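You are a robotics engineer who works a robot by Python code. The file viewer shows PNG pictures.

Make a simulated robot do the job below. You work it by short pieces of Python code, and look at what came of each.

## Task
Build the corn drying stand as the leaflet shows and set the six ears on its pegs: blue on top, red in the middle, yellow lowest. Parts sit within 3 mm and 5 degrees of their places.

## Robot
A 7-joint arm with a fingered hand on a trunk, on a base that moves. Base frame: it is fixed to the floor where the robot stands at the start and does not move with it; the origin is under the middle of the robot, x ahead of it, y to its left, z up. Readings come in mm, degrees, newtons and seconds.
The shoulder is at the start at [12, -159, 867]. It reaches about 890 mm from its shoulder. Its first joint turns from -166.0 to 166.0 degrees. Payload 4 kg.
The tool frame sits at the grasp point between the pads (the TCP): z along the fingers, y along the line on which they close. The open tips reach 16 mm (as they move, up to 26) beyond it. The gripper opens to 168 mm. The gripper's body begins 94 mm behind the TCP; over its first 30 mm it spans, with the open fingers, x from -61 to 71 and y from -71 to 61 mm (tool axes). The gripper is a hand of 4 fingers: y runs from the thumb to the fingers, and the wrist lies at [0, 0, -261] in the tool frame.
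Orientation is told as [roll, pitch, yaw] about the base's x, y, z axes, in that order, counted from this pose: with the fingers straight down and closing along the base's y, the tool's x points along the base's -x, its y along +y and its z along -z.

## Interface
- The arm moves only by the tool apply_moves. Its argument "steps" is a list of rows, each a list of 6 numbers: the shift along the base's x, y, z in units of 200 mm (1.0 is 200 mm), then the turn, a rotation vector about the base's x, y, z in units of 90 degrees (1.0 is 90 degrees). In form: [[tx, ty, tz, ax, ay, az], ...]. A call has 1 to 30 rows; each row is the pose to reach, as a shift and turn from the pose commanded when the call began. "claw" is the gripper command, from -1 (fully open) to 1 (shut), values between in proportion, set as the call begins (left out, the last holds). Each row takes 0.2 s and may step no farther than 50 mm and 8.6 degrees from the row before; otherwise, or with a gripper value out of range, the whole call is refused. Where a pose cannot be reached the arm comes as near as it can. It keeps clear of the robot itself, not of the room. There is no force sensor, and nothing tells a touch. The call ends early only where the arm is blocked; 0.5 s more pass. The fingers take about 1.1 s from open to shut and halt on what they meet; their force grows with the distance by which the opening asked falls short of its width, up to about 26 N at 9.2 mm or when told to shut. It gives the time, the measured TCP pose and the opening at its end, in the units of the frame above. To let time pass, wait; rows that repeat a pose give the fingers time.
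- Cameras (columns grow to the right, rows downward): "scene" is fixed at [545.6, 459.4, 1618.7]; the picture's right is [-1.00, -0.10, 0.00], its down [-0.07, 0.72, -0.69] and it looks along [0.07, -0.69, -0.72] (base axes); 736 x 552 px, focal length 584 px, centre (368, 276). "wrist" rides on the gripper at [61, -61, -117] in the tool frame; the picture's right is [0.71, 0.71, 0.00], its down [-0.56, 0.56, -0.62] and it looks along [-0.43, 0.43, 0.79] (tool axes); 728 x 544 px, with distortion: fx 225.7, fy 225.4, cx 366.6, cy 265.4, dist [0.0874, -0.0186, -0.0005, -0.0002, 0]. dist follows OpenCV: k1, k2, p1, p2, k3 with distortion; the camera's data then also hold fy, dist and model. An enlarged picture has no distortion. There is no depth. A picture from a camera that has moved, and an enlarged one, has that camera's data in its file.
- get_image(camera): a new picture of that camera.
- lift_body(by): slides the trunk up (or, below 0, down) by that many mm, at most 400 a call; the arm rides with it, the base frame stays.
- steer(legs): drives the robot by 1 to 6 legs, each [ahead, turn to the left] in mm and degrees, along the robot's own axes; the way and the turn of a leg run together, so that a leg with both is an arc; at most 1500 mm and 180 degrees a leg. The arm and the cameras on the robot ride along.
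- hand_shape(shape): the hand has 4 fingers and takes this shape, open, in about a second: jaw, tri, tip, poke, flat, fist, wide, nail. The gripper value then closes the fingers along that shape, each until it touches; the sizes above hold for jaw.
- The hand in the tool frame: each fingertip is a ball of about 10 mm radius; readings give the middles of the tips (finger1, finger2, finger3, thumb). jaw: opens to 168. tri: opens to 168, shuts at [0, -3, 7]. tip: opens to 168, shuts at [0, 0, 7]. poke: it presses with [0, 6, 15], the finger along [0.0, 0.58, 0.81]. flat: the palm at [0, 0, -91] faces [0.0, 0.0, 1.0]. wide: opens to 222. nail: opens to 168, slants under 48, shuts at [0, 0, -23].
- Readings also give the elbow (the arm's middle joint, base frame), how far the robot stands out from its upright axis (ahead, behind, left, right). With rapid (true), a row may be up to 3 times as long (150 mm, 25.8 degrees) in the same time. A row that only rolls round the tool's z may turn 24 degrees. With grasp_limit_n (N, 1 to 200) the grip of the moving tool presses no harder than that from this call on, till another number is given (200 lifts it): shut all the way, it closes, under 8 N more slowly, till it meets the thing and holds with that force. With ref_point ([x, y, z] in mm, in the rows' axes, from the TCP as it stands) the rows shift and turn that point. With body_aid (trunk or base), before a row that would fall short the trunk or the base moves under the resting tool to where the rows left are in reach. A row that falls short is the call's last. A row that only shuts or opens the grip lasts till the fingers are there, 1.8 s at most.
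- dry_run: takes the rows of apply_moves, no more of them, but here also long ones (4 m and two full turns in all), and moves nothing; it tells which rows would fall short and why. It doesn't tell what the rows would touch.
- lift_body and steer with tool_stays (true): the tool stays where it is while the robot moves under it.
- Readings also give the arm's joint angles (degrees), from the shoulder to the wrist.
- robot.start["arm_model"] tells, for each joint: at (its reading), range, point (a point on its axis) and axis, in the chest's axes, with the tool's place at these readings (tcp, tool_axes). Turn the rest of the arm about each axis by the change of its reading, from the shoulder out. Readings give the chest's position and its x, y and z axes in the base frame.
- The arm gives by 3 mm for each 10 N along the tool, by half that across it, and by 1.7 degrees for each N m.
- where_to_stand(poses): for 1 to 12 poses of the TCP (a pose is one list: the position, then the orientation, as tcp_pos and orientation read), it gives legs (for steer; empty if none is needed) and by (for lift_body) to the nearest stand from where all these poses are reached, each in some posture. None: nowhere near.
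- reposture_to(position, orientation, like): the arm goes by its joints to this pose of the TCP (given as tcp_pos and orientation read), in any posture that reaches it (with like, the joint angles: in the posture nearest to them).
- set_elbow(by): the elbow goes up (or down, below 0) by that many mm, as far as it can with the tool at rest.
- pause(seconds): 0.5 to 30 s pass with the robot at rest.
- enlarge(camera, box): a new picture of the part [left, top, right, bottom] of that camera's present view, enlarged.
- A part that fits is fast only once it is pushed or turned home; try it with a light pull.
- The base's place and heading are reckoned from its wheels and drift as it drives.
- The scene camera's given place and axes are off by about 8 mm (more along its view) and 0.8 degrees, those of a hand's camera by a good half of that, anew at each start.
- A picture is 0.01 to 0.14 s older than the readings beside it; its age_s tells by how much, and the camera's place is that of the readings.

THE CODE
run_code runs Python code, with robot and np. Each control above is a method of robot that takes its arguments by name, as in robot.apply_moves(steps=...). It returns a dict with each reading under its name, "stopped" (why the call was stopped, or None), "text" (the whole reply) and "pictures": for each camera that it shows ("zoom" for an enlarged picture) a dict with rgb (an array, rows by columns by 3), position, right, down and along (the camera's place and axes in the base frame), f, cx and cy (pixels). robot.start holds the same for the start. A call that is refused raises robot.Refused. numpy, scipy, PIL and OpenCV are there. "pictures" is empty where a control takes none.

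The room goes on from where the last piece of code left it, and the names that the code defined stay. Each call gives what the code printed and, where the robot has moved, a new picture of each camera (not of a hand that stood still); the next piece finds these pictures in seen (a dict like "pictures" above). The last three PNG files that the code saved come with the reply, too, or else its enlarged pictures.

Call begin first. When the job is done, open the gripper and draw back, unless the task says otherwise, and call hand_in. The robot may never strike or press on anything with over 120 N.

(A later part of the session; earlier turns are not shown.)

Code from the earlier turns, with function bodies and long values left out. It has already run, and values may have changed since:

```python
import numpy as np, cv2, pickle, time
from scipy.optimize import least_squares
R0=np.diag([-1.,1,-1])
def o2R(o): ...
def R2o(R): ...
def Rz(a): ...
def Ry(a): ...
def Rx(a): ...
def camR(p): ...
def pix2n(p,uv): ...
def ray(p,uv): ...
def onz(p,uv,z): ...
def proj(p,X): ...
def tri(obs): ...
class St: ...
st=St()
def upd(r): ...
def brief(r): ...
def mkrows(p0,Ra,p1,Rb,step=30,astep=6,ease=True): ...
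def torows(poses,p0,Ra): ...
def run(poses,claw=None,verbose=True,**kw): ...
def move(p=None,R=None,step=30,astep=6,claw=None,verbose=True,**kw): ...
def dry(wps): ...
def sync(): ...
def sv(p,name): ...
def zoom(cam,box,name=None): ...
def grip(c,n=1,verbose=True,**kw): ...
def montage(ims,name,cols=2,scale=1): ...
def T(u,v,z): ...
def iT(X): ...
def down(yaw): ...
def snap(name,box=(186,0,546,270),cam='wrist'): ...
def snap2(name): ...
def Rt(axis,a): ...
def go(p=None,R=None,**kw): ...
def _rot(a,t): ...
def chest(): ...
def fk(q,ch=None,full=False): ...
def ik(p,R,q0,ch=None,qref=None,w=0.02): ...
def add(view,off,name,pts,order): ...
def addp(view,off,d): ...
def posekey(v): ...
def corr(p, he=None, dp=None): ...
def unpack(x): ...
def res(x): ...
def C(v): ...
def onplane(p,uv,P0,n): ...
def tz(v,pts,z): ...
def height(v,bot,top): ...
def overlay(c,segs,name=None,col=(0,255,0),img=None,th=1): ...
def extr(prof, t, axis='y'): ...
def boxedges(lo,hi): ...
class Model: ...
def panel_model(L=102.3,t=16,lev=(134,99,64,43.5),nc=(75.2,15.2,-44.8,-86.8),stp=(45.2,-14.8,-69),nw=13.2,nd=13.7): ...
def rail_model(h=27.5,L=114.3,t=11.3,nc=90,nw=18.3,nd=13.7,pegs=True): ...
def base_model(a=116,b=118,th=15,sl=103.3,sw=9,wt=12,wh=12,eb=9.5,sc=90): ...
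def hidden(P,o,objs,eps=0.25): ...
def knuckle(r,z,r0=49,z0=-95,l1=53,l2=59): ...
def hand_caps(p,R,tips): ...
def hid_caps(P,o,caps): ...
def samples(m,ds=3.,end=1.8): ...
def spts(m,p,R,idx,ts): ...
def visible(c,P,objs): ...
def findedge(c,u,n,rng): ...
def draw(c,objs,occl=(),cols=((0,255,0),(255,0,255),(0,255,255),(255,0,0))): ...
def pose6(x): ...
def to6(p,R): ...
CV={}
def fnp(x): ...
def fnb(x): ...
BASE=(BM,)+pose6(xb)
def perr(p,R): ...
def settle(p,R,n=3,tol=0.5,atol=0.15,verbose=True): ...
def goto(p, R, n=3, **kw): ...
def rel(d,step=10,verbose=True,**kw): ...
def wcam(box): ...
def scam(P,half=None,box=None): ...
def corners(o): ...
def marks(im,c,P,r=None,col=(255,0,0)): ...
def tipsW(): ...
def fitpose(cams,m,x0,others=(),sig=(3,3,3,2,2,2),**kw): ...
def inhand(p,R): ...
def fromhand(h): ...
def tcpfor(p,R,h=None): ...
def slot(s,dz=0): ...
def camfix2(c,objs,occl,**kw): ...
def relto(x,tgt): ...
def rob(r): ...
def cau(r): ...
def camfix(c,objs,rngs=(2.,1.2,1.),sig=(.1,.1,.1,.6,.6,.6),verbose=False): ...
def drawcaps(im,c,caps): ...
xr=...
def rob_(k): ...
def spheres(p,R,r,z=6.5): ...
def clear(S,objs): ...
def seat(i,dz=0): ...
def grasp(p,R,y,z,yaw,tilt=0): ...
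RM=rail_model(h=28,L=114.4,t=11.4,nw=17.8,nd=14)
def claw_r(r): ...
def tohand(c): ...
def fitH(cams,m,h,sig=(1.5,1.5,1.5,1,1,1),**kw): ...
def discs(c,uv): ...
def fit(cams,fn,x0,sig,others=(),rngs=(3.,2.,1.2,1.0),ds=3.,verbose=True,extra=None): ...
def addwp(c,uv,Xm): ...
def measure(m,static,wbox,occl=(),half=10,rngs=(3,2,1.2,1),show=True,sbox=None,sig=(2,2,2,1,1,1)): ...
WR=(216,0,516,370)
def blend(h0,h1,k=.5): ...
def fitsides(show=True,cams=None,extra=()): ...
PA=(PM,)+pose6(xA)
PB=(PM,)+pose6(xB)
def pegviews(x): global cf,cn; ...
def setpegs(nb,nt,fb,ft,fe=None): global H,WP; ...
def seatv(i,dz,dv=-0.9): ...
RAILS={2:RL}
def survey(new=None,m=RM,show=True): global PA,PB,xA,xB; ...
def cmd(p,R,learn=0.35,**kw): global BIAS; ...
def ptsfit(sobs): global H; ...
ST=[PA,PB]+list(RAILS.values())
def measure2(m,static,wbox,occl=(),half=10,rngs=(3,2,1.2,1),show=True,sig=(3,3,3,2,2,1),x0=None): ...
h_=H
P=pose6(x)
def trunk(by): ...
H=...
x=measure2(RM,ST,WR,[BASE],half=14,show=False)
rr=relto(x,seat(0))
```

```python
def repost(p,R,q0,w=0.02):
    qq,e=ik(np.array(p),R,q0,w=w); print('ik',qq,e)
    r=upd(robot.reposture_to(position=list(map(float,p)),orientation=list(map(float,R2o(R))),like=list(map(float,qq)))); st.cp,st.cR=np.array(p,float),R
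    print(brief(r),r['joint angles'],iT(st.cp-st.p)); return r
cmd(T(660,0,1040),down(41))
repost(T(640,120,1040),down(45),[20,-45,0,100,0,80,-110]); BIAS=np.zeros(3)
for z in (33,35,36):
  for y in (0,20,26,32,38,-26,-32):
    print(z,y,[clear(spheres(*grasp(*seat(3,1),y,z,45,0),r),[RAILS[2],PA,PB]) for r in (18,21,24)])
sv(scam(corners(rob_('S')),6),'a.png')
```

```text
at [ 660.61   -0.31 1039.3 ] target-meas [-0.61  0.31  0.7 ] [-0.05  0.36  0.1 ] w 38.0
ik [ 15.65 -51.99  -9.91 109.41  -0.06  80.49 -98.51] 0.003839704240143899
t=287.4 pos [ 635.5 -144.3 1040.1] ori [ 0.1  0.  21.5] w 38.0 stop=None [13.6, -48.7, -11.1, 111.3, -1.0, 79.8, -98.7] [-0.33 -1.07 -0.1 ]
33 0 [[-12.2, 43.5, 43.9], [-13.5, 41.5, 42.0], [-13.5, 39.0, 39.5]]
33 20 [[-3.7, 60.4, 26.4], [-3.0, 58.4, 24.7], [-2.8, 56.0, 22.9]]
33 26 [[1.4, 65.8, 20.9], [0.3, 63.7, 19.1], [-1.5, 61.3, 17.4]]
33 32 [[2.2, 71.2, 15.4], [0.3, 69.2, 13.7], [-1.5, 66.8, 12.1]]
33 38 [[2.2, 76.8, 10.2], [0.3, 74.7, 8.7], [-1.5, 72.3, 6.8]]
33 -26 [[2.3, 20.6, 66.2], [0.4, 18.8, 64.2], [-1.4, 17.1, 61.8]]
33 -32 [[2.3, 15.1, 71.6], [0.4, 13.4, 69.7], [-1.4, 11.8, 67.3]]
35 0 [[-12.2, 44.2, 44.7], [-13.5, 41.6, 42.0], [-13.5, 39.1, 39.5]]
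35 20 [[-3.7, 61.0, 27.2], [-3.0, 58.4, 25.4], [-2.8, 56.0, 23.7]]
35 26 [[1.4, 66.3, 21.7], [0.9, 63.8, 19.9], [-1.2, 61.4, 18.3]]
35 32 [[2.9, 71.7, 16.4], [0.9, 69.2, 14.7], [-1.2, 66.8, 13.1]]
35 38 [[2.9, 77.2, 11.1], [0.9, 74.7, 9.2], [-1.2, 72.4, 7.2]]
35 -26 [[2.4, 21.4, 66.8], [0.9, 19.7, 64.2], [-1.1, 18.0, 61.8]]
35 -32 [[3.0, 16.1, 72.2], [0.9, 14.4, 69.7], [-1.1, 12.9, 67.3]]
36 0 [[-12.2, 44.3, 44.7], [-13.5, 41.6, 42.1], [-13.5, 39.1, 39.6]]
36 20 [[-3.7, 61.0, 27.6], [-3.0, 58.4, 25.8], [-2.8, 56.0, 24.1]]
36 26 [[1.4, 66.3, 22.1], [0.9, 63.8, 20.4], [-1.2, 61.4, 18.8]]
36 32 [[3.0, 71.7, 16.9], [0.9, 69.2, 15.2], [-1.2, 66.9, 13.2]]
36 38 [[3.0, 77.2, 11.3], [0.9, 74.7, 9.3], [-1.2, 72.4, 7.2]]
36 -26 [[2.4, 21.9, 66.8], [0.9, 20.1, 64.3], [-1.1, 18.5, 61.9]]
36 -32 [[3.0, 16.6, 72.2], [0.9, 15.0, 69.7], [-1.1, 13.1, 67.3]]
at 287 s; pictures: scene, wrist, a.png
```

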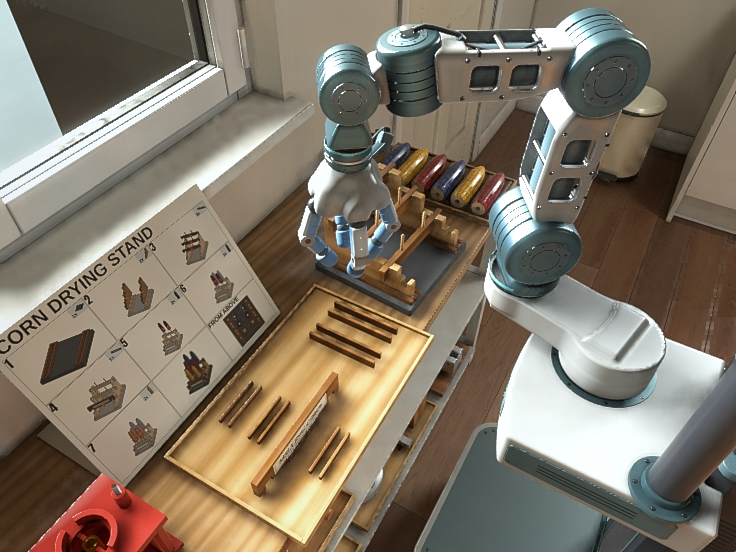

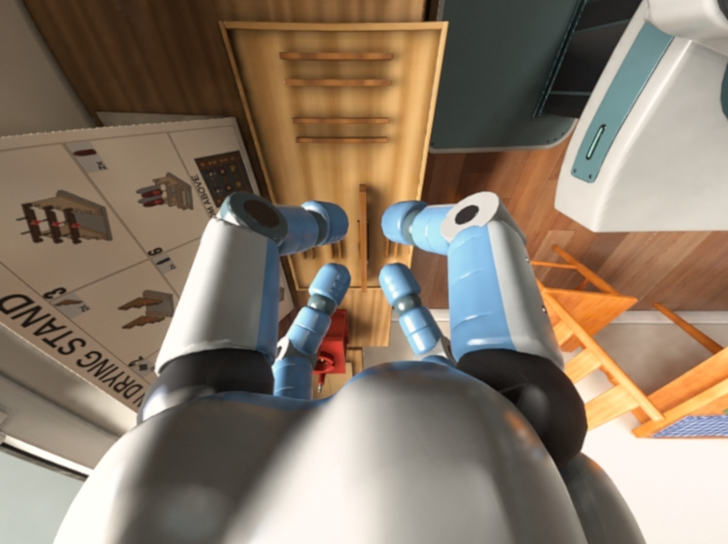

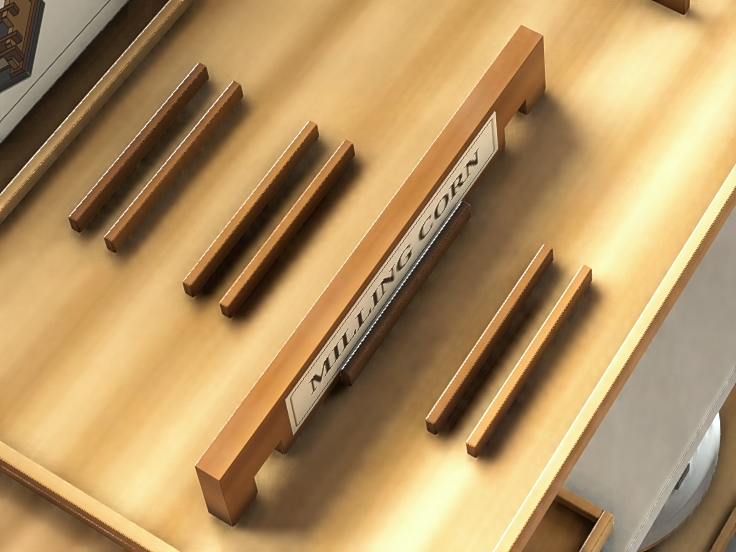

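```python
WP=[]; xr['S'][4]=0
cs=scam(corners(rob_('S')),6)
fn=lambda x:(rail_model(h=x[6],L=114.4,t=11.4,nw=17.8,nd=14,pegs=False),)+pose6(x)
y=fit([cs]+[CV[k] for k in ('a3u','a4u','a9u','s8','s9','b1u')],fn,np.r_[xr['S'],42],[1,1,.05,.05,.05,.5,2],[rob_('R1'),rob_('R2')],rngs=(2,1.5,1))
G,RG=grasp(*rob_('S')[1:],-31,34.5,45,0)
grip(claw_r(27),n=2)
cmd(G+[0,0,100],RG); cmd(G+[0,0,30],RG,step=15); cmd(G+[0,0,12],RG,step=6); cmd(G,RG,step=4); print(st.last['joint angles'])
cw=wcam(WR); cs=scam(corners(rob_('S')),10)
montage([marks(draw(c,[rob_('S')]),c,tipsW(),10) for c in (cw,cs)],'a.png')
```

```text
fit [643.18 282.75 748.34   0.04   0.01   0.25  41.62] n,med(mm): [(243, 0.14), (191, 0.33), (256, 0.34), (237, 0.31), (129, 0.15), (129, 0.16), (74, 0.26)] pts 
t=287.9 pos [ 635.6 -144.2 1040.2] ori [ 0.1  0.  21.5] w 35.7 stop=None [[25.8, -0.4, 5.8], [-0.3, 26.1, 5.9], [-26.5, 0.0, 6.0], [0.2, -27.2, 5.8]]
at [643.86 252.15 887.  ] target-meas [-0.9   0.08  2.34] [-0.14 -0.   -0.07] w 35.7
at [642.29 252.23 818.6 ] target-meas [ 0.66 -0.    0.74] [-0.14 -0.   -0.17] w 35.7
at [642.03 252.34 802.5 ] target-meas [ 0.92 -0.11 -1.16] [-0.14 -0.   -0.17] w 35.7
at [643.63 252.16 790.5 ] target-meas [-0.68  0.07 -1.16] [-0.14 -0.   -0.17] w 35.7
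[2.7, -52.1, 26.9, 119.2, -0.1, 33.7, -85.9]
at 295 s; pictures: scene, wrist, a.png
```

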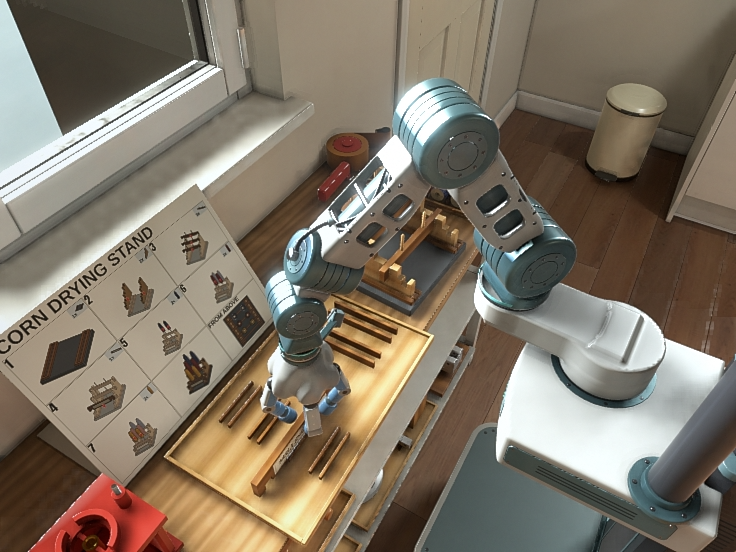

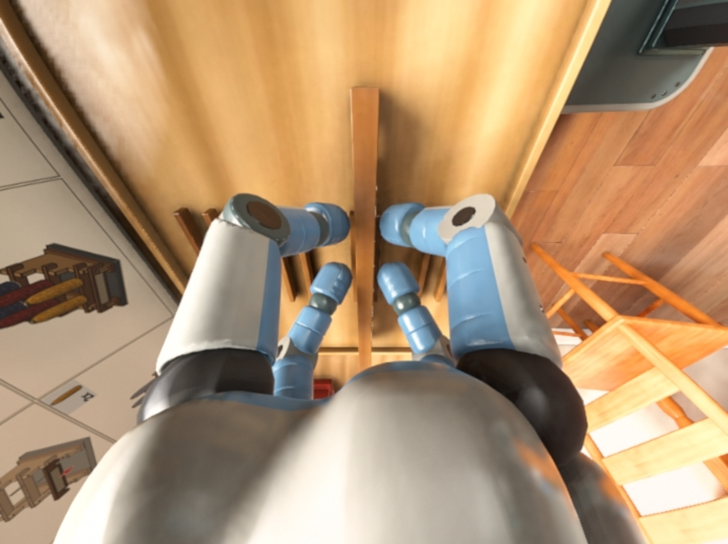

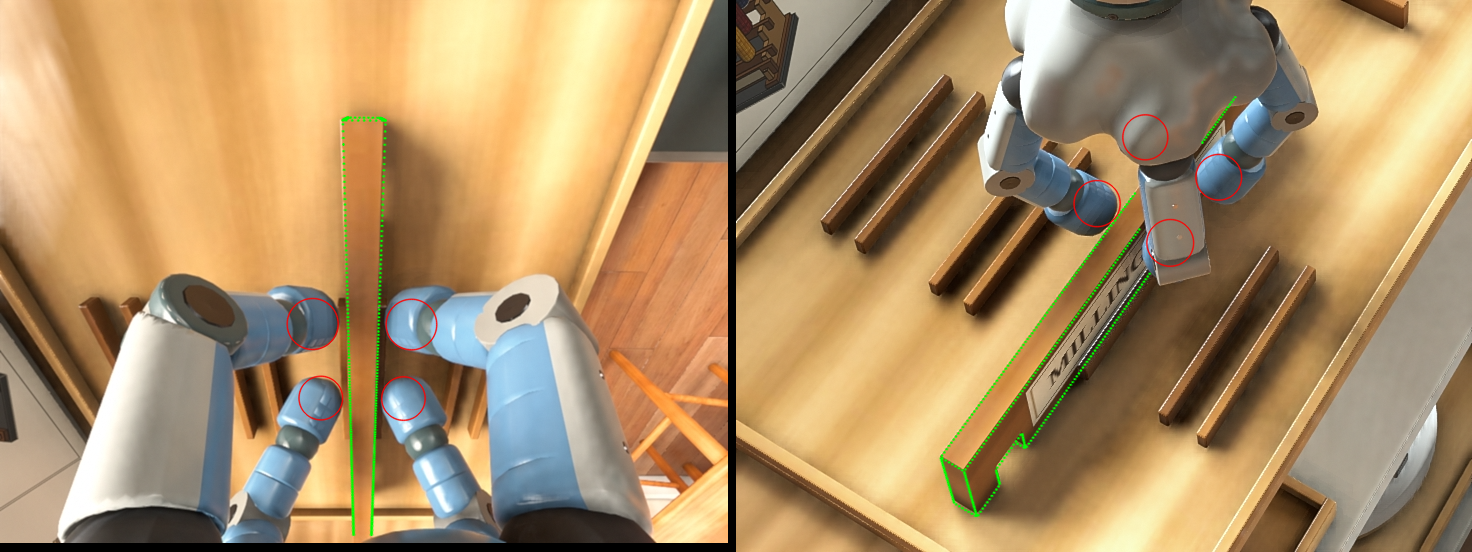

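```python
SM=rail_model(h=41.7,L=114.4,t=11.4,nw=17.8,nd=14,pegs=False)
rel((0,0,-1.5))
grip(1.0,n=2,grasp_limit_n=24)
cw=wcam(WR); cs=scam(corners(rob_('S')),10)
x=fitpose([cw,cs],SM,xr['S'],sig=(1.5,.5,.5,.5,2,.5)); H=inhand(*pose6(x))
rel((0,0,10),step=4); rel((0,0,50),step=12)
xp=to6(*fromhand(H)); cw=wcam(WR); cs=scam(corners((SM,)+pose6(xp)),10)
x=fitpose([cw,cs],SM,xp,sig=(1.5,1,1.5,2,4,.7),rngs=(4,3,2,1.2,1)); print(xp); H=inhand(*pose6(x))
montage([draw(c,[(SM,)+pose6(x)]) for c in (cw,cs)],'a.png')
```

```text
at [641.79 252.89 787.5 ] cmd-meas [ 1.4  -0.67  1.01] [-0.14 -0.   -0.17] w 35.7
t=296.8 pos [690.4 -24.4 788. ] ori [ 0.1 -0.1 22. ] w 21.5 stop=None [[17.1, 0.1, 6.0], [-1.0, 17.1, 4.8], [-16.9, 0.0, 4.6], [1.0, -17.1, 5.4]]
fit [642.98 283.34 749.73   0.32  -2.17   0.18] n,med(mm): [(179, 0.33), (151, 0.38)] pts 
at [643.61 250.95 799.3 ] cmd-meas [-0.43  1.26 -0.79] [-0.07  0.07 -0.17] w 21.5
at [642.53 251.68 846.9 ] cmd-meas [0.66 0.53 1.61] [-0.07  0.07 -0.17] w 21.1
fit [641.25 283.15 811.88  -0.05  -1.38   0.3 ] n,med(mm): [(123, 0.19), (158, 0.09)] pts 
[642.69 282.05 808.59   0.25  -2.24   0.18]
at 300 s; pictures: scene, wrist, a.png
```

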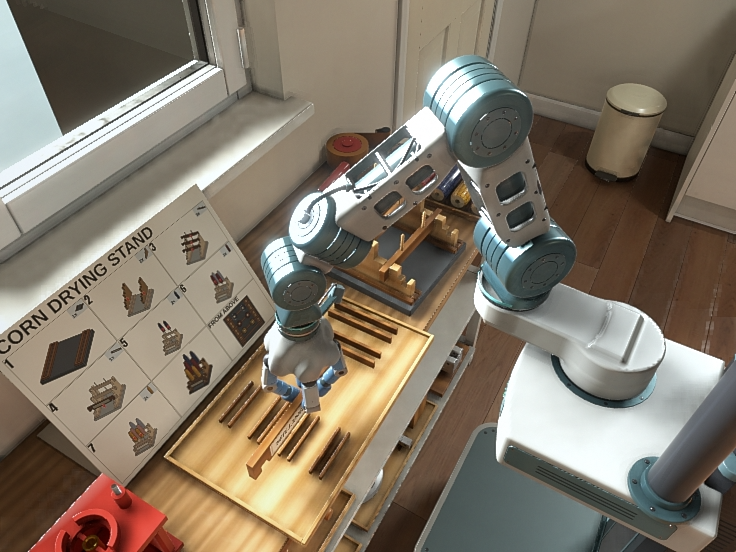

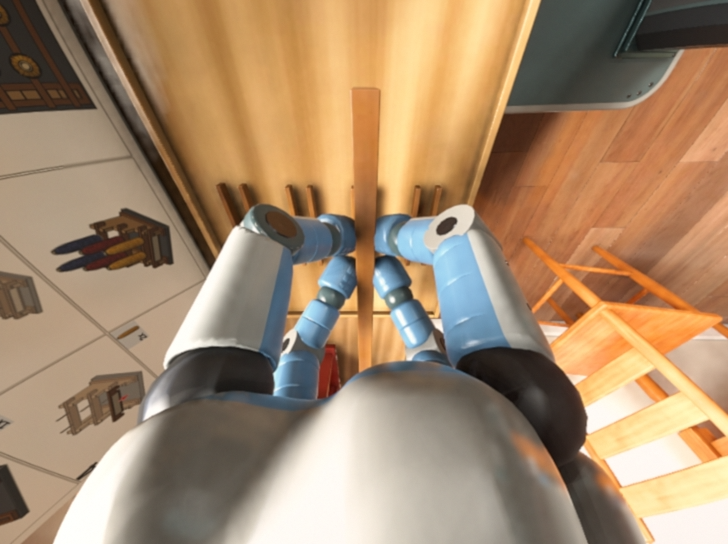

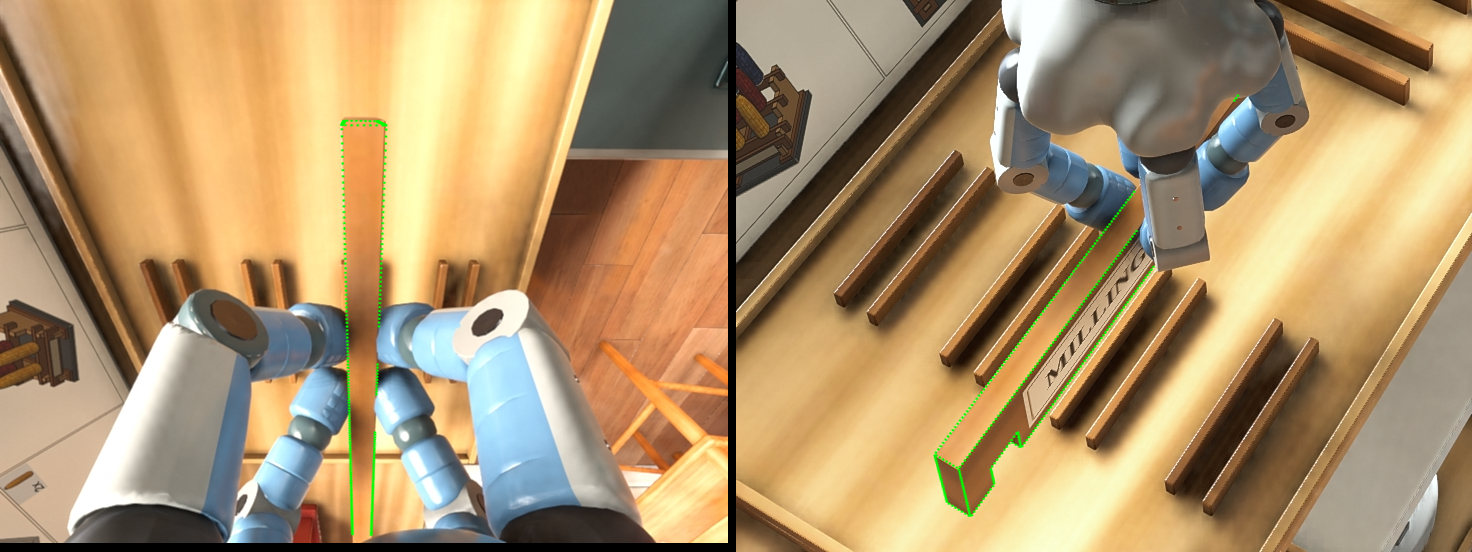

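```python
H=(H[0]+[0,0,2.5],H[1])
cmd(T(630,200,960),st.cR)
cmd(*tcpfor(*seat(3,150)),step=25); cmd(*tcpfor(*seat(3,85)),step=15); 
print(clear(spheres(*tcpfor(*seat(3,45)),18),[RAILS[2],RAILS[1],PA,PB]),clear(spheres(*tcpfor(*seat(3,1)),18),[RAILS[2],RAILS[1],PA,PB]))
cmd(*tcpfor(*seat(3,42)),step=8); print(st.last['joint angles'])
cn=wcam((316,55,416,130)); cf=wcam((326,296,406,366))
ims=[]
for c,qs in ((cn,([0,-114.4,41.7],[0,-100,41.7])),(cf,([0,40,41.7],[0,60,41.7]))):
    P=[H[0]+H[1]@q for q in qs]; print(proj(tohand(c),P)); ims.append(marks(c['rgb'].copy(),tohand(c),P))
montage(ims,'b.png')
```

```text
at [629.26 201.97 959.2 ] target-meas [ 0.74 -1.97  0.8 ] [-0.07  0.07 -0.17] w 21.2
at [ 627.94 -197.27  965.6 ] target-meas [-1.06 -0.7   0.22] [-0.16  0.05 -0.05] w 21.1
at [ 626.67 -197.6   902.1 ] target-meas [ 0.21 -0.36 -1.28] [-0.16  0.05 -0.05] w 21.2
[3.8, 49.5, 31.5, 79.9] [-0.5, 42.7, 14.6, 70.1]
at [ 627.86 -198.83  859.5 ] target-meas [-0.98  0.86 -1.68] [-0.16  0.05  0.15] w 20.7
[53.5, -39.8, 6.7, 131.1, 0.0, 43.4, -144.6]
[[346.24 266.15]
 [345.74 571.86]]
[[342.43 295.99]
 [342.24 405.6 ]]
at 310 s; pictures: scene, wrist, b.png
```

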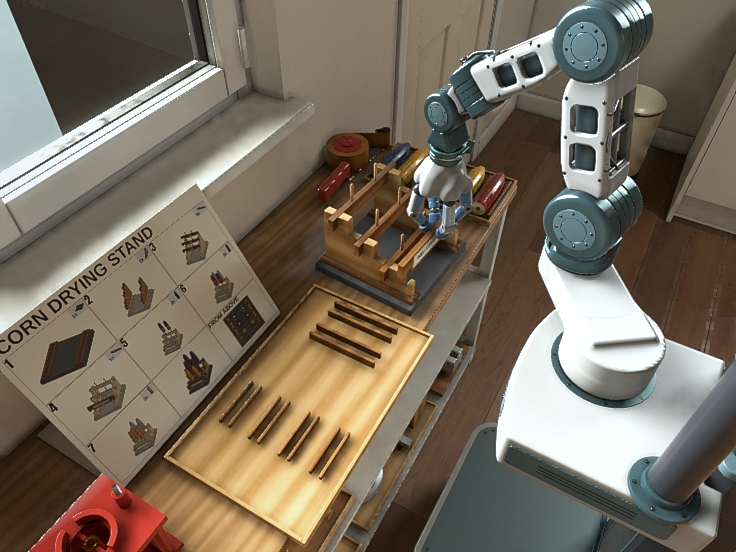

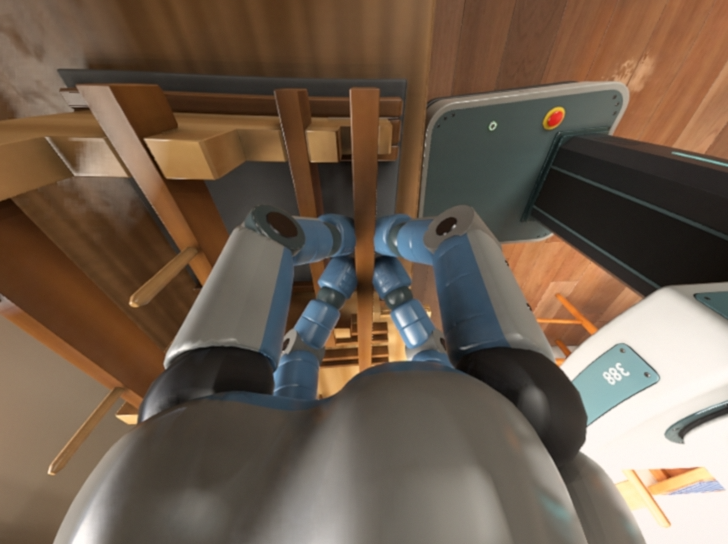

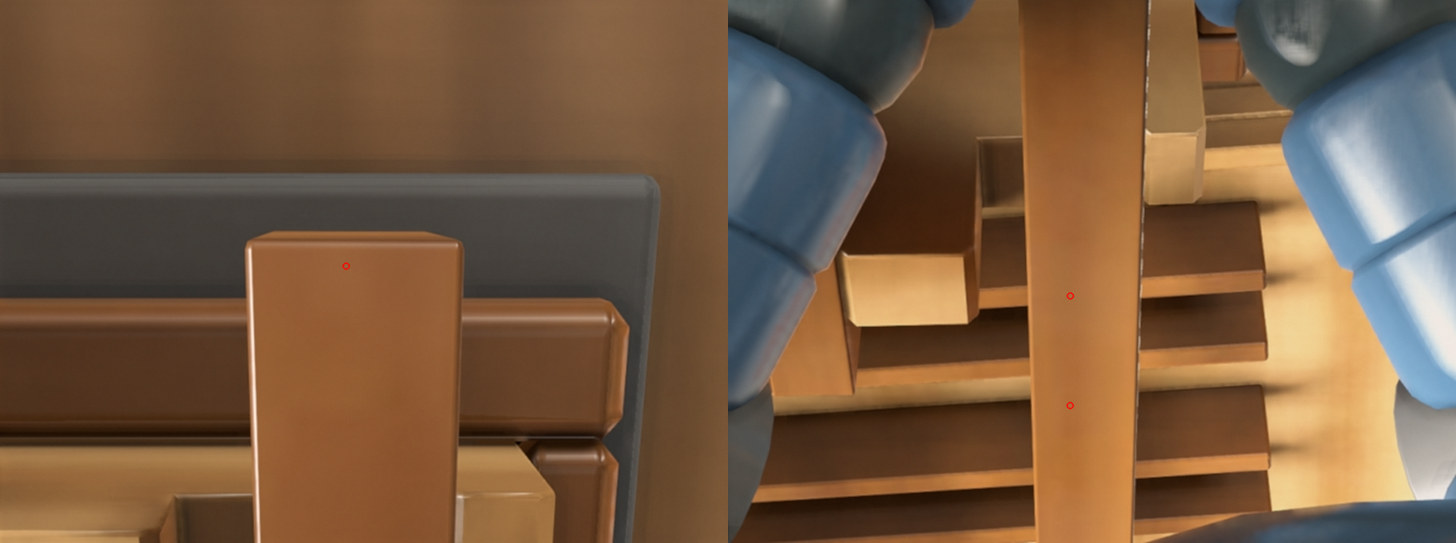

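```python
def measure2(m,static,wbox,occl=(),half=10,rngs=(3,2,1.2,1),show=True,sig=(3,3,3,2,2,1),x0=None):
    xp=to6(*fromhand(H)) if x0 is None else x0; held=(m,)+pose6(xp)
    cw=wcam(wbox); cs=scam(corners(held),half)
    cw2,dw=camfix2(cw,static,[held]+list(occl)); cs2,dsn=camfix2(cs,static,[held]+list(occl),sig=(.003,.003,.003,1,1,1))
    def extra(p,R):
        r=[]
        for n,X,w in WP:
            q=(p+R@X-cw2['position'])@camR(cw2); r+=list((q[:2]/q[2]-n[:2])*q[2]/np.linalg.norm(n)*w)
        return np.array(r)
    x=fitpose([cs2],m,xp,list(static)+list(occl),rngs=rngs,sig=sig,extra=extra,ds=2.)
    print('wrist fix',iT(dw[:3]),iT(dw[3:]),'scene fix',iT(dsn[3:]),'pred',xp)
    if show: montage([draw(c,[(m,)+pose6(x)]+list(static),occl) for c in (cw2,cs2)],'a.png')
    return x
WP=[(pix2n(cn,[(355,240)])[0],np.array([0,-114.4,41.7]),np.array([1,1.])),(pix2n(cn,[(355,231)])[0],np.array([0,-113.6,0]),np.array([.5,.4])),(pix2n(cf,[(356,405)])[0],np.array([0,60,41.7]),np.array([.5,0]))]
ST=[PA,PB]+list(RAILS.values())
x=measure2(SM,ST,WR,[BASE],half=14,rngs=(4,3,2,1.2,1)); print('rel',relto(x,seat(3))); H=inhand(*pose6(x))
print(H[0],[clear(spheres(*tcpfor(*seat(3,d)),[17,17,17,17]),[RAILS[2],PA]) for d in (10,5,1)])
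```

```text
fit [ 631.01 -169.02  821.19   -0.36   -2.36   -4.41] n,med(mm): [(238, 0.13)] pts [ 0.44  0.03 -0.78  0.11 -0.29 -0.  ]
wrist fix [-0.01 -0.14 -0.09] [ 1.69 -0.29 -0.06] scene fix [0.57 0.14 0.18] pred [ 628.24 -167.16  822.13    0.16   -0.03   -4.31]
rel [ 4.03 -2.34 42.84 -0.36 -2.36 -0.25]
[-22.37  19.74  38.42] [[2.8, 19.9], [1.8, 17.6], [0.0, 15.9]]
at 310 s; pictures: a.png
```

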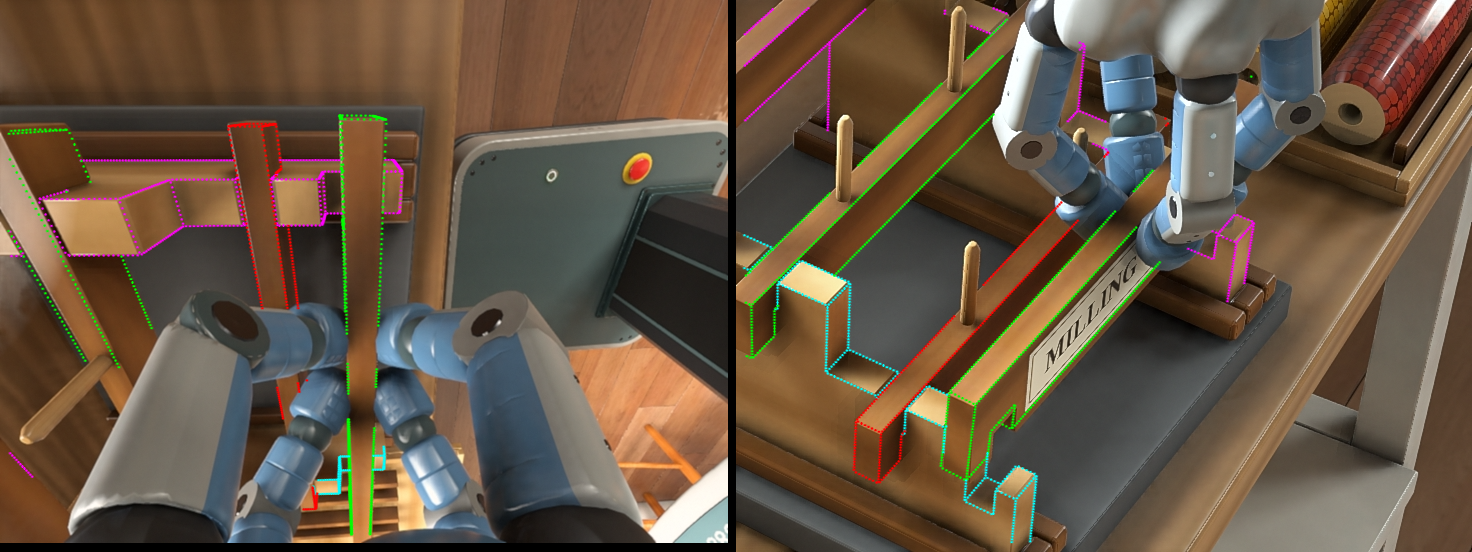

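```python
P=pose6(x); cz=scam([P[0]+P[1]@[0,95,15]],24)
montage([cz,draw(cz,[(SM,)+P,PB],[RAILS[2]])],'a.png')
print(proj(cz,[P[0]+P[1]@q for q in ([5.7,114.4,41.7],[-5.7,114.4,41.7],[-5.7,114.4,0],[5.7,114.4,0])]))
print(to6(st.p,st.R@R0))
```

```text
[[297.94 228.91]
 [357.64 259.32]
 [336.   432.83]
 [278.01 402.62]]
[ 627.86 -198.83  859.5     1.1     0.7    40.9 ]
at 310 s; pictures: a.png
```

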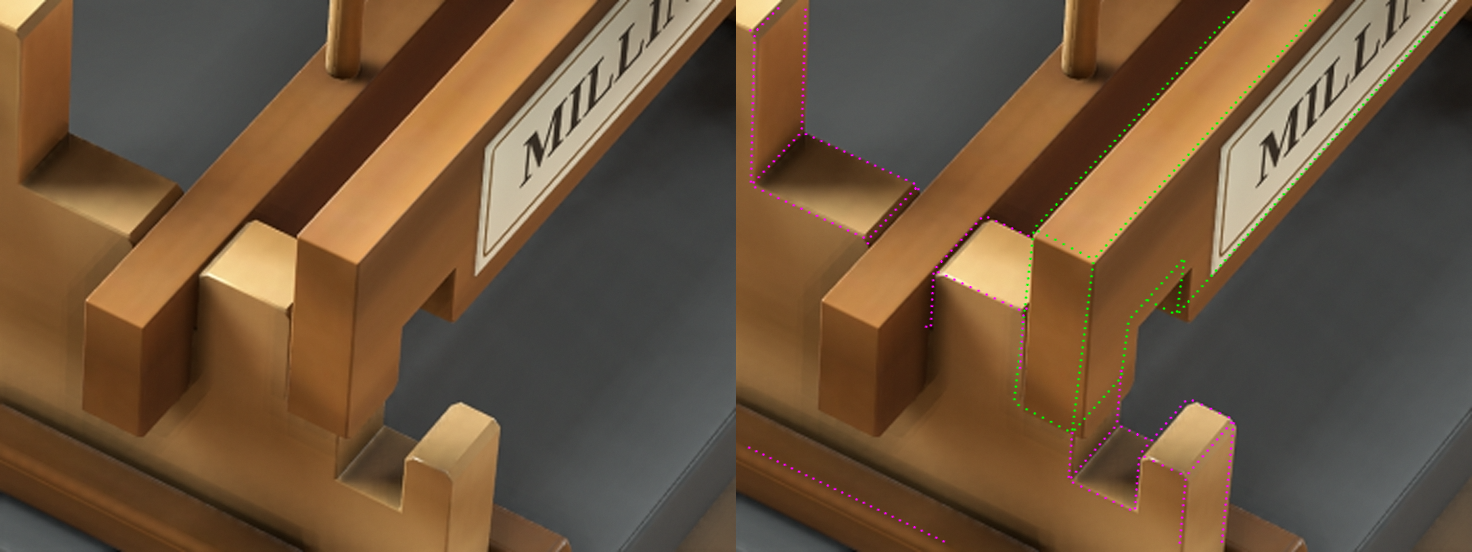

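```python
def measure3(m,static,sobs,occl=(),sig=(3,3,3,2,3,1)):
    xp=to6(*fromhand(H)); held=(m,)+pose6(xp)
    cw=wcam(WR); cs=scam(corners(held),14)
    cw2,dw=camfix2(cw,static,[held]+list(occl)); cs2,dsn=camfix2(cs,static,[held]+list(occl),sig=(.003,.003,.003,1,1,1))
    def f(x):
        p,R=pose6(x); r=[]
        for n,X,w in WP:
            q=(p+R@X-cw2['position'])@camR(cw2); r+=list((q[:2]/q[2]-n[:2])*q[2]/np.linalg.norm(n)*w)
        for cc,uv,X in sobs:
            cc=corr(cc,None,dsn); n=pix2n(cc,[uv])[0]; q=(p+R@X-cc['position'])@camR(cc); r+=list((q[:2]/q[2]-n[:2])*q[2])
        return np.r_[np.array(r)/.3,(x-xp)/sig]
    s=least_squares(f,xp); print('res',s.fun[:-6]*.3,'wrist fix',iT(dw[:3]),iT(dw[3:])); x=s.x
    montage([draw(c,[(m,)+pose6(x)]+list(static),occl) for c in (cw2,cs2)],'a.png')
    return x
SC_=lambda c,a,b,cc,d,e,f_:[(c,a,(5.7,114.4,41.7)),(c,b,(-5.7,114.4,41.7)),(c,cc,(-5.7,114.4,0)),(c,d,(5.7,114.4,0)),(c,e,(-5.7,81.1,14))]
x=measure3(SM,ST,SC_(cz,(297,235),(358,265),(348,441),(288,412),(456,267),None),[BASE]); print('rel',relto(x,seat(3))); H=inhand(*pose6(x))
print(H[0],[clear(spheres(*tcpfor(*seat(3,d)),[17,17,17,17]),[RAILS[2],PA]) for d in (10,5,1)])
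cmd(*tcpfor(*seat(3,32)),step=4,astep=1)
x=measure2(SM,ST,WR,[BASE],half=14,rngs=(1.5,1.2,1),sig=(1,1,1,.4,.4,.3)); rr=relto(x,seat(3)); print('rel',rr)
```

```text
res [ 0.17  0.04 -0.16  0.09 -0.48 -0.    0.25  0.14  0.06 -0.15 -0.22  0.12  0.08  0.27 -0.01 -0.37] wrist fix [-0.01 -0.14 -0.1 ] [ 1.7  -0.28 -0.07]
rel [ 2.54 -2.38 41.87 -0.5   0.23 -0.3 ]
[-21.29  20.74  39.42] [[3.3, 20.0], [3.0, 18.4], [1.9, 16.7]]
at [ 626.   -196.81  849.1 ] target-meas [-0.53  0.2   0.27] [-0.15 -0.15  0.2 ] w 21.3
fit [ 627.74 -166.46  810.96    0.42    0.58   -4.48] n,med(mm): [(248, 0.15)] pts [ 0.12 -0.   -0.04  0.15 -0.53 -0.  ]
wrist fix [-0.02 -0.11 -0.05] [ 1.19 -0.43  0.53] scene fix [0.6  0.13 0.17] pred [ 627.68 -166.5   810.16    0.13    0.16   -4.36]
rel [ 0.59 -0.02 32.6   0.42  0.58 -0.32]
at 311 s; pictures: scene, wrist, a.png
```

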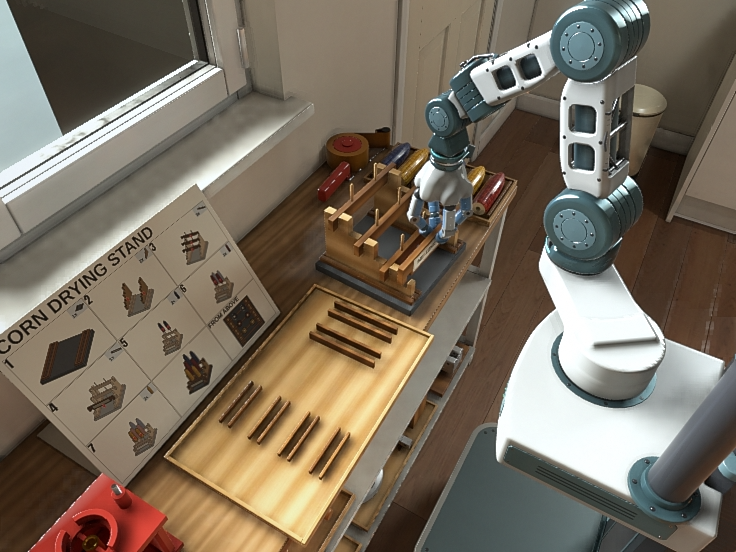

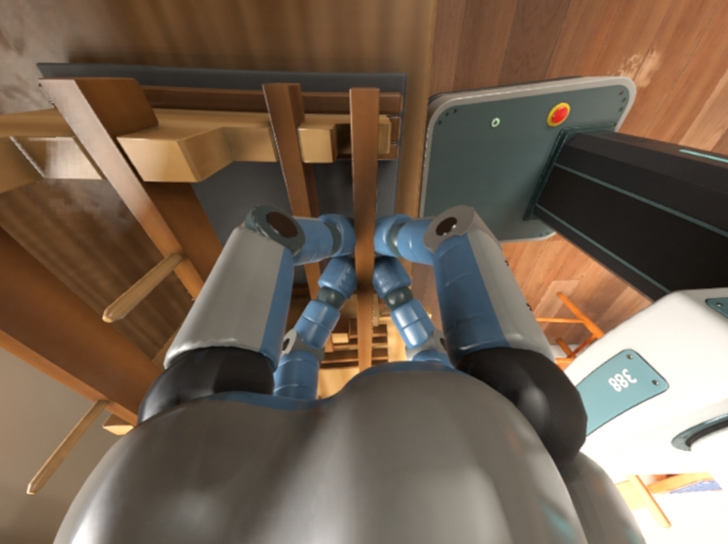

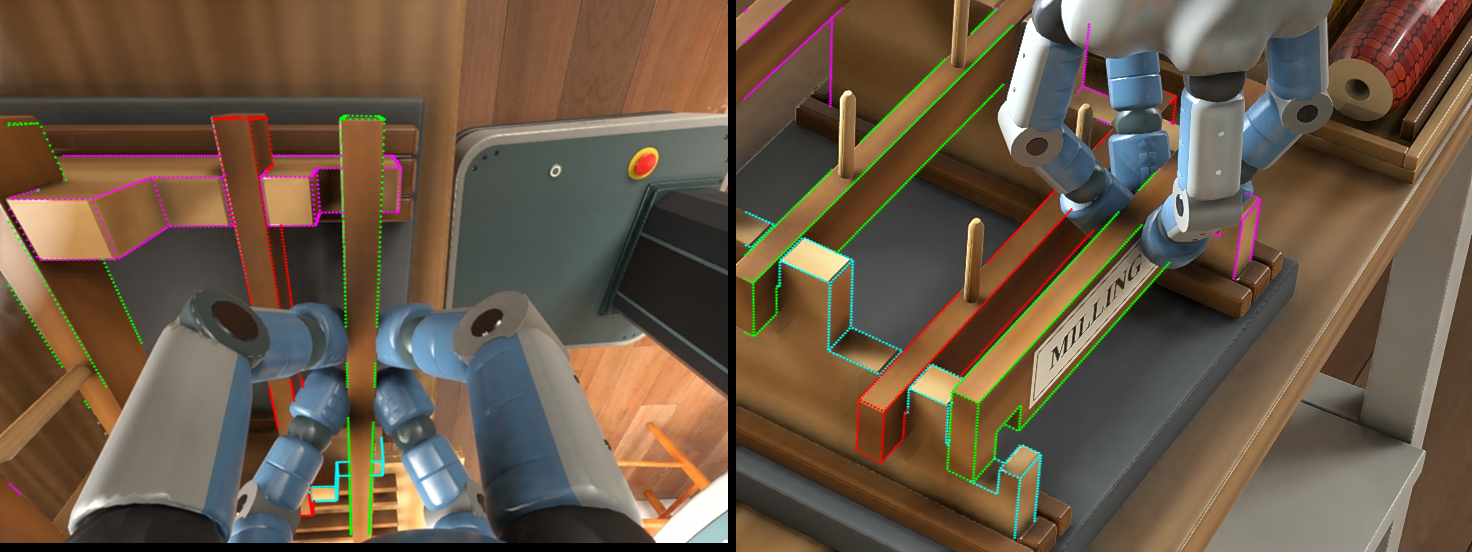

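```python
MS=dict(half=14,rngs=(1.5,1.2,1),sig=(1,1,1,.4,.4,.3))
H=blend(H,inhand(*pose6(x)),.6)
cmd(*tcpfor(*seat(3,18)),step=4,learn=0.2)
x=measure2(SM,ST,WR,[BASE],**MS); rr=relto(x,seat(3)); print('rel',rr); H=blend(H,inhand(*pose6(x)),.4)
P=pose6(x); sv(scam([P[0]+P[1]@[0,90,10]],22),'b.png')
assert np.abs(rr[:2]).max()<2
cmd(*tcpfor(*seat(3,10)),step=3,learn=0.1)
x=measure2(SM,ST,WR,[BASE],**MS); rr=relto(x,seat(3)); print('rel',rr)
sv(scam([P[0]+P[1]@[0,90,10]],22),'c.png')
```

```text
at [ 624.61 -196.87  836.9 ] target-meas [ 0.71  0.36 -1.92] [ 0.18 -0.07  0.17] w 21.4
fit [ 626.98 -166.56  797.3    -0.02    0.3    -4.37] n,med(mm): [(247, 0.15)] pts [ 0.2   0.04 -0.01  0.11 -0.4  -0.  ]
wrist fix [ 0.01 -0.06 -0.02] [0.51 0.35 0.48] scene fix [0.59 0.05 0.22] pred [ 626.49 -166.88  798.18   -0.19    0.06   -4.33]
rel [-0.16 -0.18 18.94 -0.02  0.3  -0.21]
at [ 623.5  -197.35  826.3 ] target-meas [1.55 0.75 1.07] [ 0.12 -0.02  0.18] w 20.8
fit [ 627.05 -167.35  787.77   -0.01    0.21   -4.34] n,med(mm): [(203, 0.08)] pts [ 0.15  0.01 -0.06  0.17 -0.43 -0.  ]
wrist fix [-0.06 -0.02 -0.06] [ 0.25 -0.53  0.2 ] scene fix [0.58 0.04 0.23] pred [ 625.68 -167.24  787.23   -0.12    0.01   -4.35]
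rel [-0.03 -0.95  9.41 -0.01  0.21 -0.18]
at 315 s; pictures: scene, wrist, b.png, a.png, c.png
```

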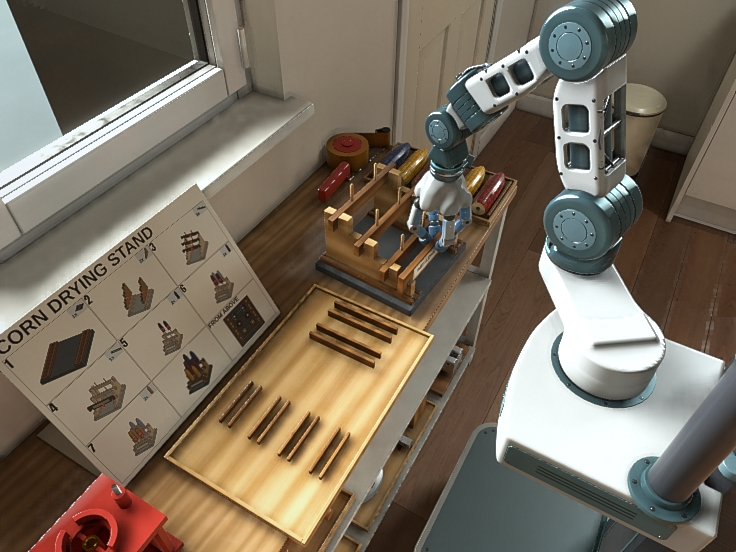

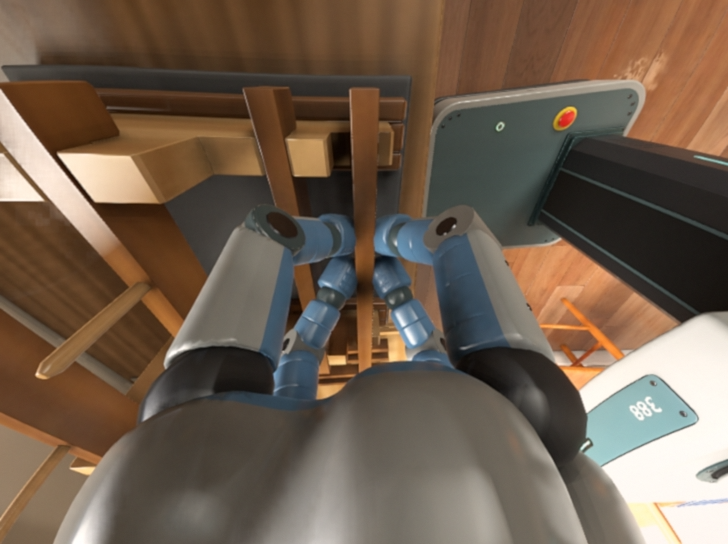

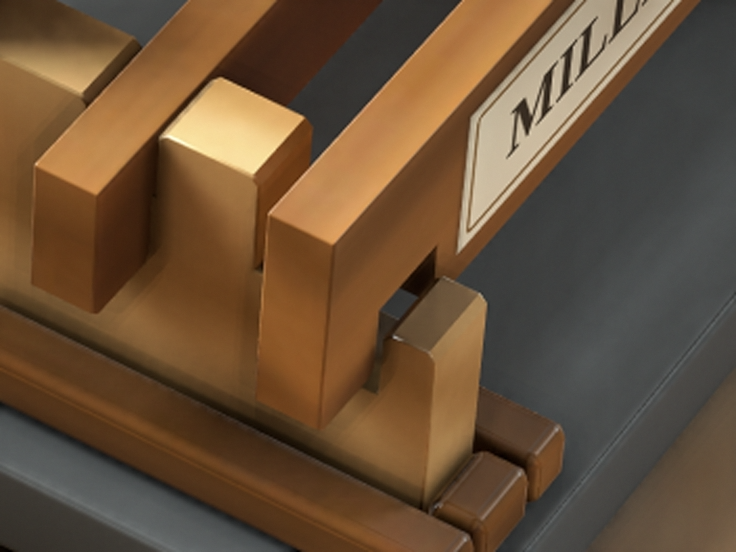

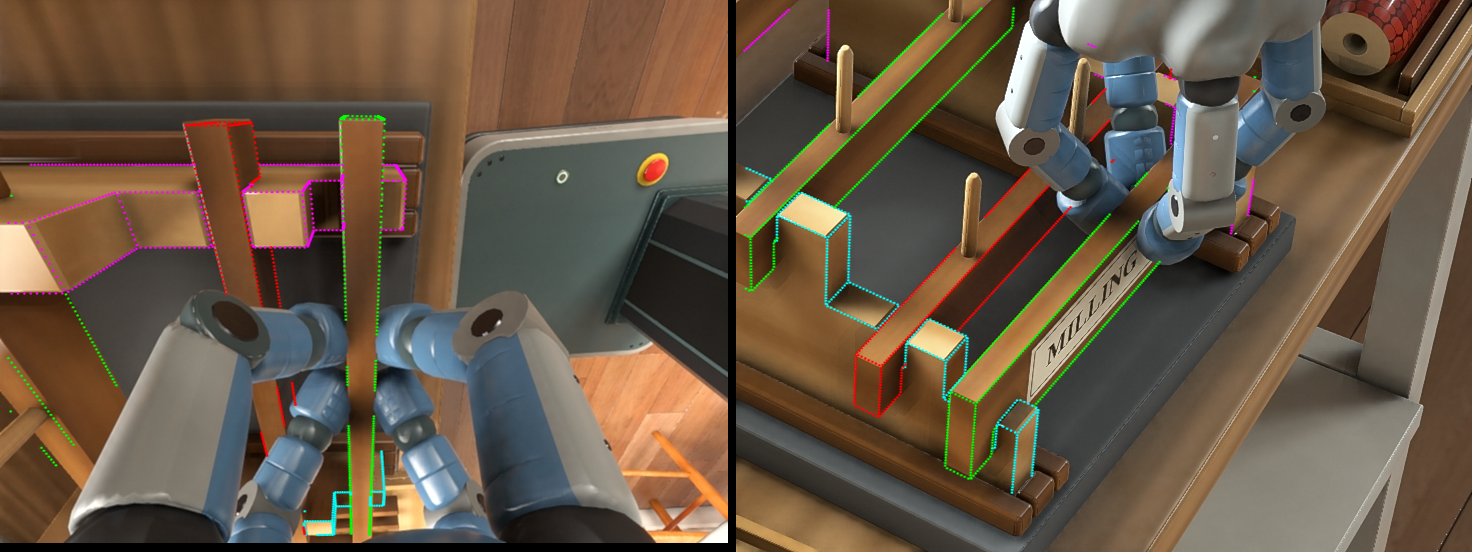

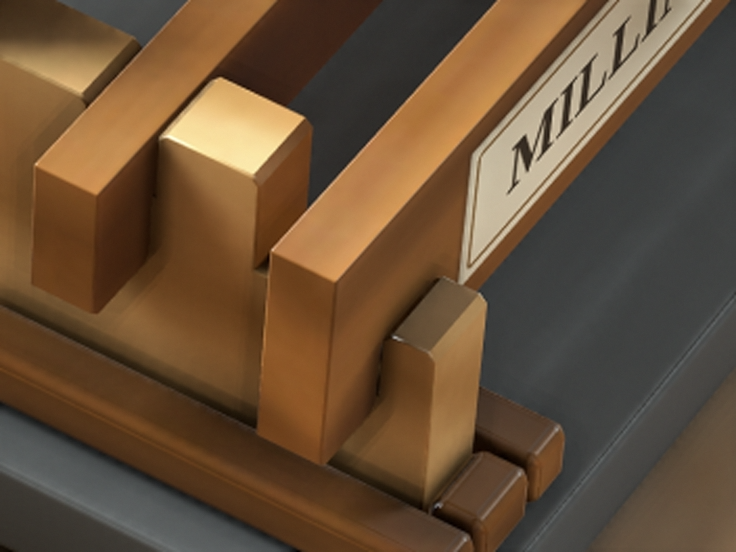

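```python
cmd(*tcpfor(*seatv(3,0.8,0.4)),step=3,learn=0)
x=measure2(SM,ST,WR,[BASE],show=False,**MS); rr=relto(x,seat(3)); print('rel',rr)
assert rr[2]<2.8
grip(claw_r(22),n=3)
rel((0,0,15),step=4); print(st.last['fingertips']); rel((-2,0,60),step=10)
cmd(T(640,-170,1000),down(41)); cmd(T(700,-150,1010),down(41))
survey(3,SM)
```

```text
at [ 625.52 -196.47  817.5 ] target-meas [-0.43  0.28  0.67] [ 0.26 -0.03  0.28] w 21.0
fit [ 627.72 -166.52  778.55   -0.17    0.34   -4.41] n,med(mm): [(230, 0.15)] pts [ 0.12  0.01 -0.05  0.12 -0.36 -0.  ]
wrist fix [ 0.03 -0.08 -0.07] [0.9  0.36 0.15] scene fix [0.52 0.05 0.31] pred [ 627.74 -166.46  778.35   -0.26    0.01   -4.45]
rel [ 0.57 -0.08  0.19 -0.17  0.34 -0.25]
t=317.5 pos [ 495.4 -429.6  817.3] ori [ 0.8  0.3 17.5] w 26.9 stop=None [[20.6, -0.5, 6.0], [-0.5, 20.3, 4.8], [-20.0, 0.0, 5.3], [-0.1, -19.9, 5.1]]
at [ 625.09 -196.22  833.2 ] cmd-meas [-0.27 -0.5  -0.63] [ 0.04 -0.23  0.18] w 24.0
[[18.7, 0.6, 5.9], [0.5, 19.7, 5.8], [-20.0, 0.0, 5.3], [-0.1, -18.7, 6.3]]
at [ 624.9  -197.29  892.4 ] cmd-meas [-2.08  0.56  0.17] [ 0.11 -0.16  0.18] w 26.0
at [ 641.39 -170.27  999.7 ] target-meas [-1.39  0.27  0.3 ] [0.02 0.28 0.1 ] w 26.0
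at [ 701.37 -150.73 1009.4 ] target-meas [-1.37  0.73  0.6 ] [-0.08 -0.07 -0.1 ] w 26.1
[-0.03 -0.12 -0.03] [ 0.57 -0.21  0.09] [ 0.59 -0.06  0.17]
A [-0.59 -0.37 -0.32  0.25  0.23 -0.02] B [-0.72 -0.26 -0.12 -0.22  0.33  0.89]
rail 2 [-0.23  1.06  0.79  0.1  -0.55 -0.16]
rail 1 [-0.48  1.55  0.92  0.17  1.08  0.18]
rail 0 [-0.22  0.47  1.84 -0.6   0.18 -0.1 ]
rail 3 [ 0.98  0.1  -0.63 -0.08  0.73 -0.62]
at 325 s; pictures: scene, wrist, a.png
```

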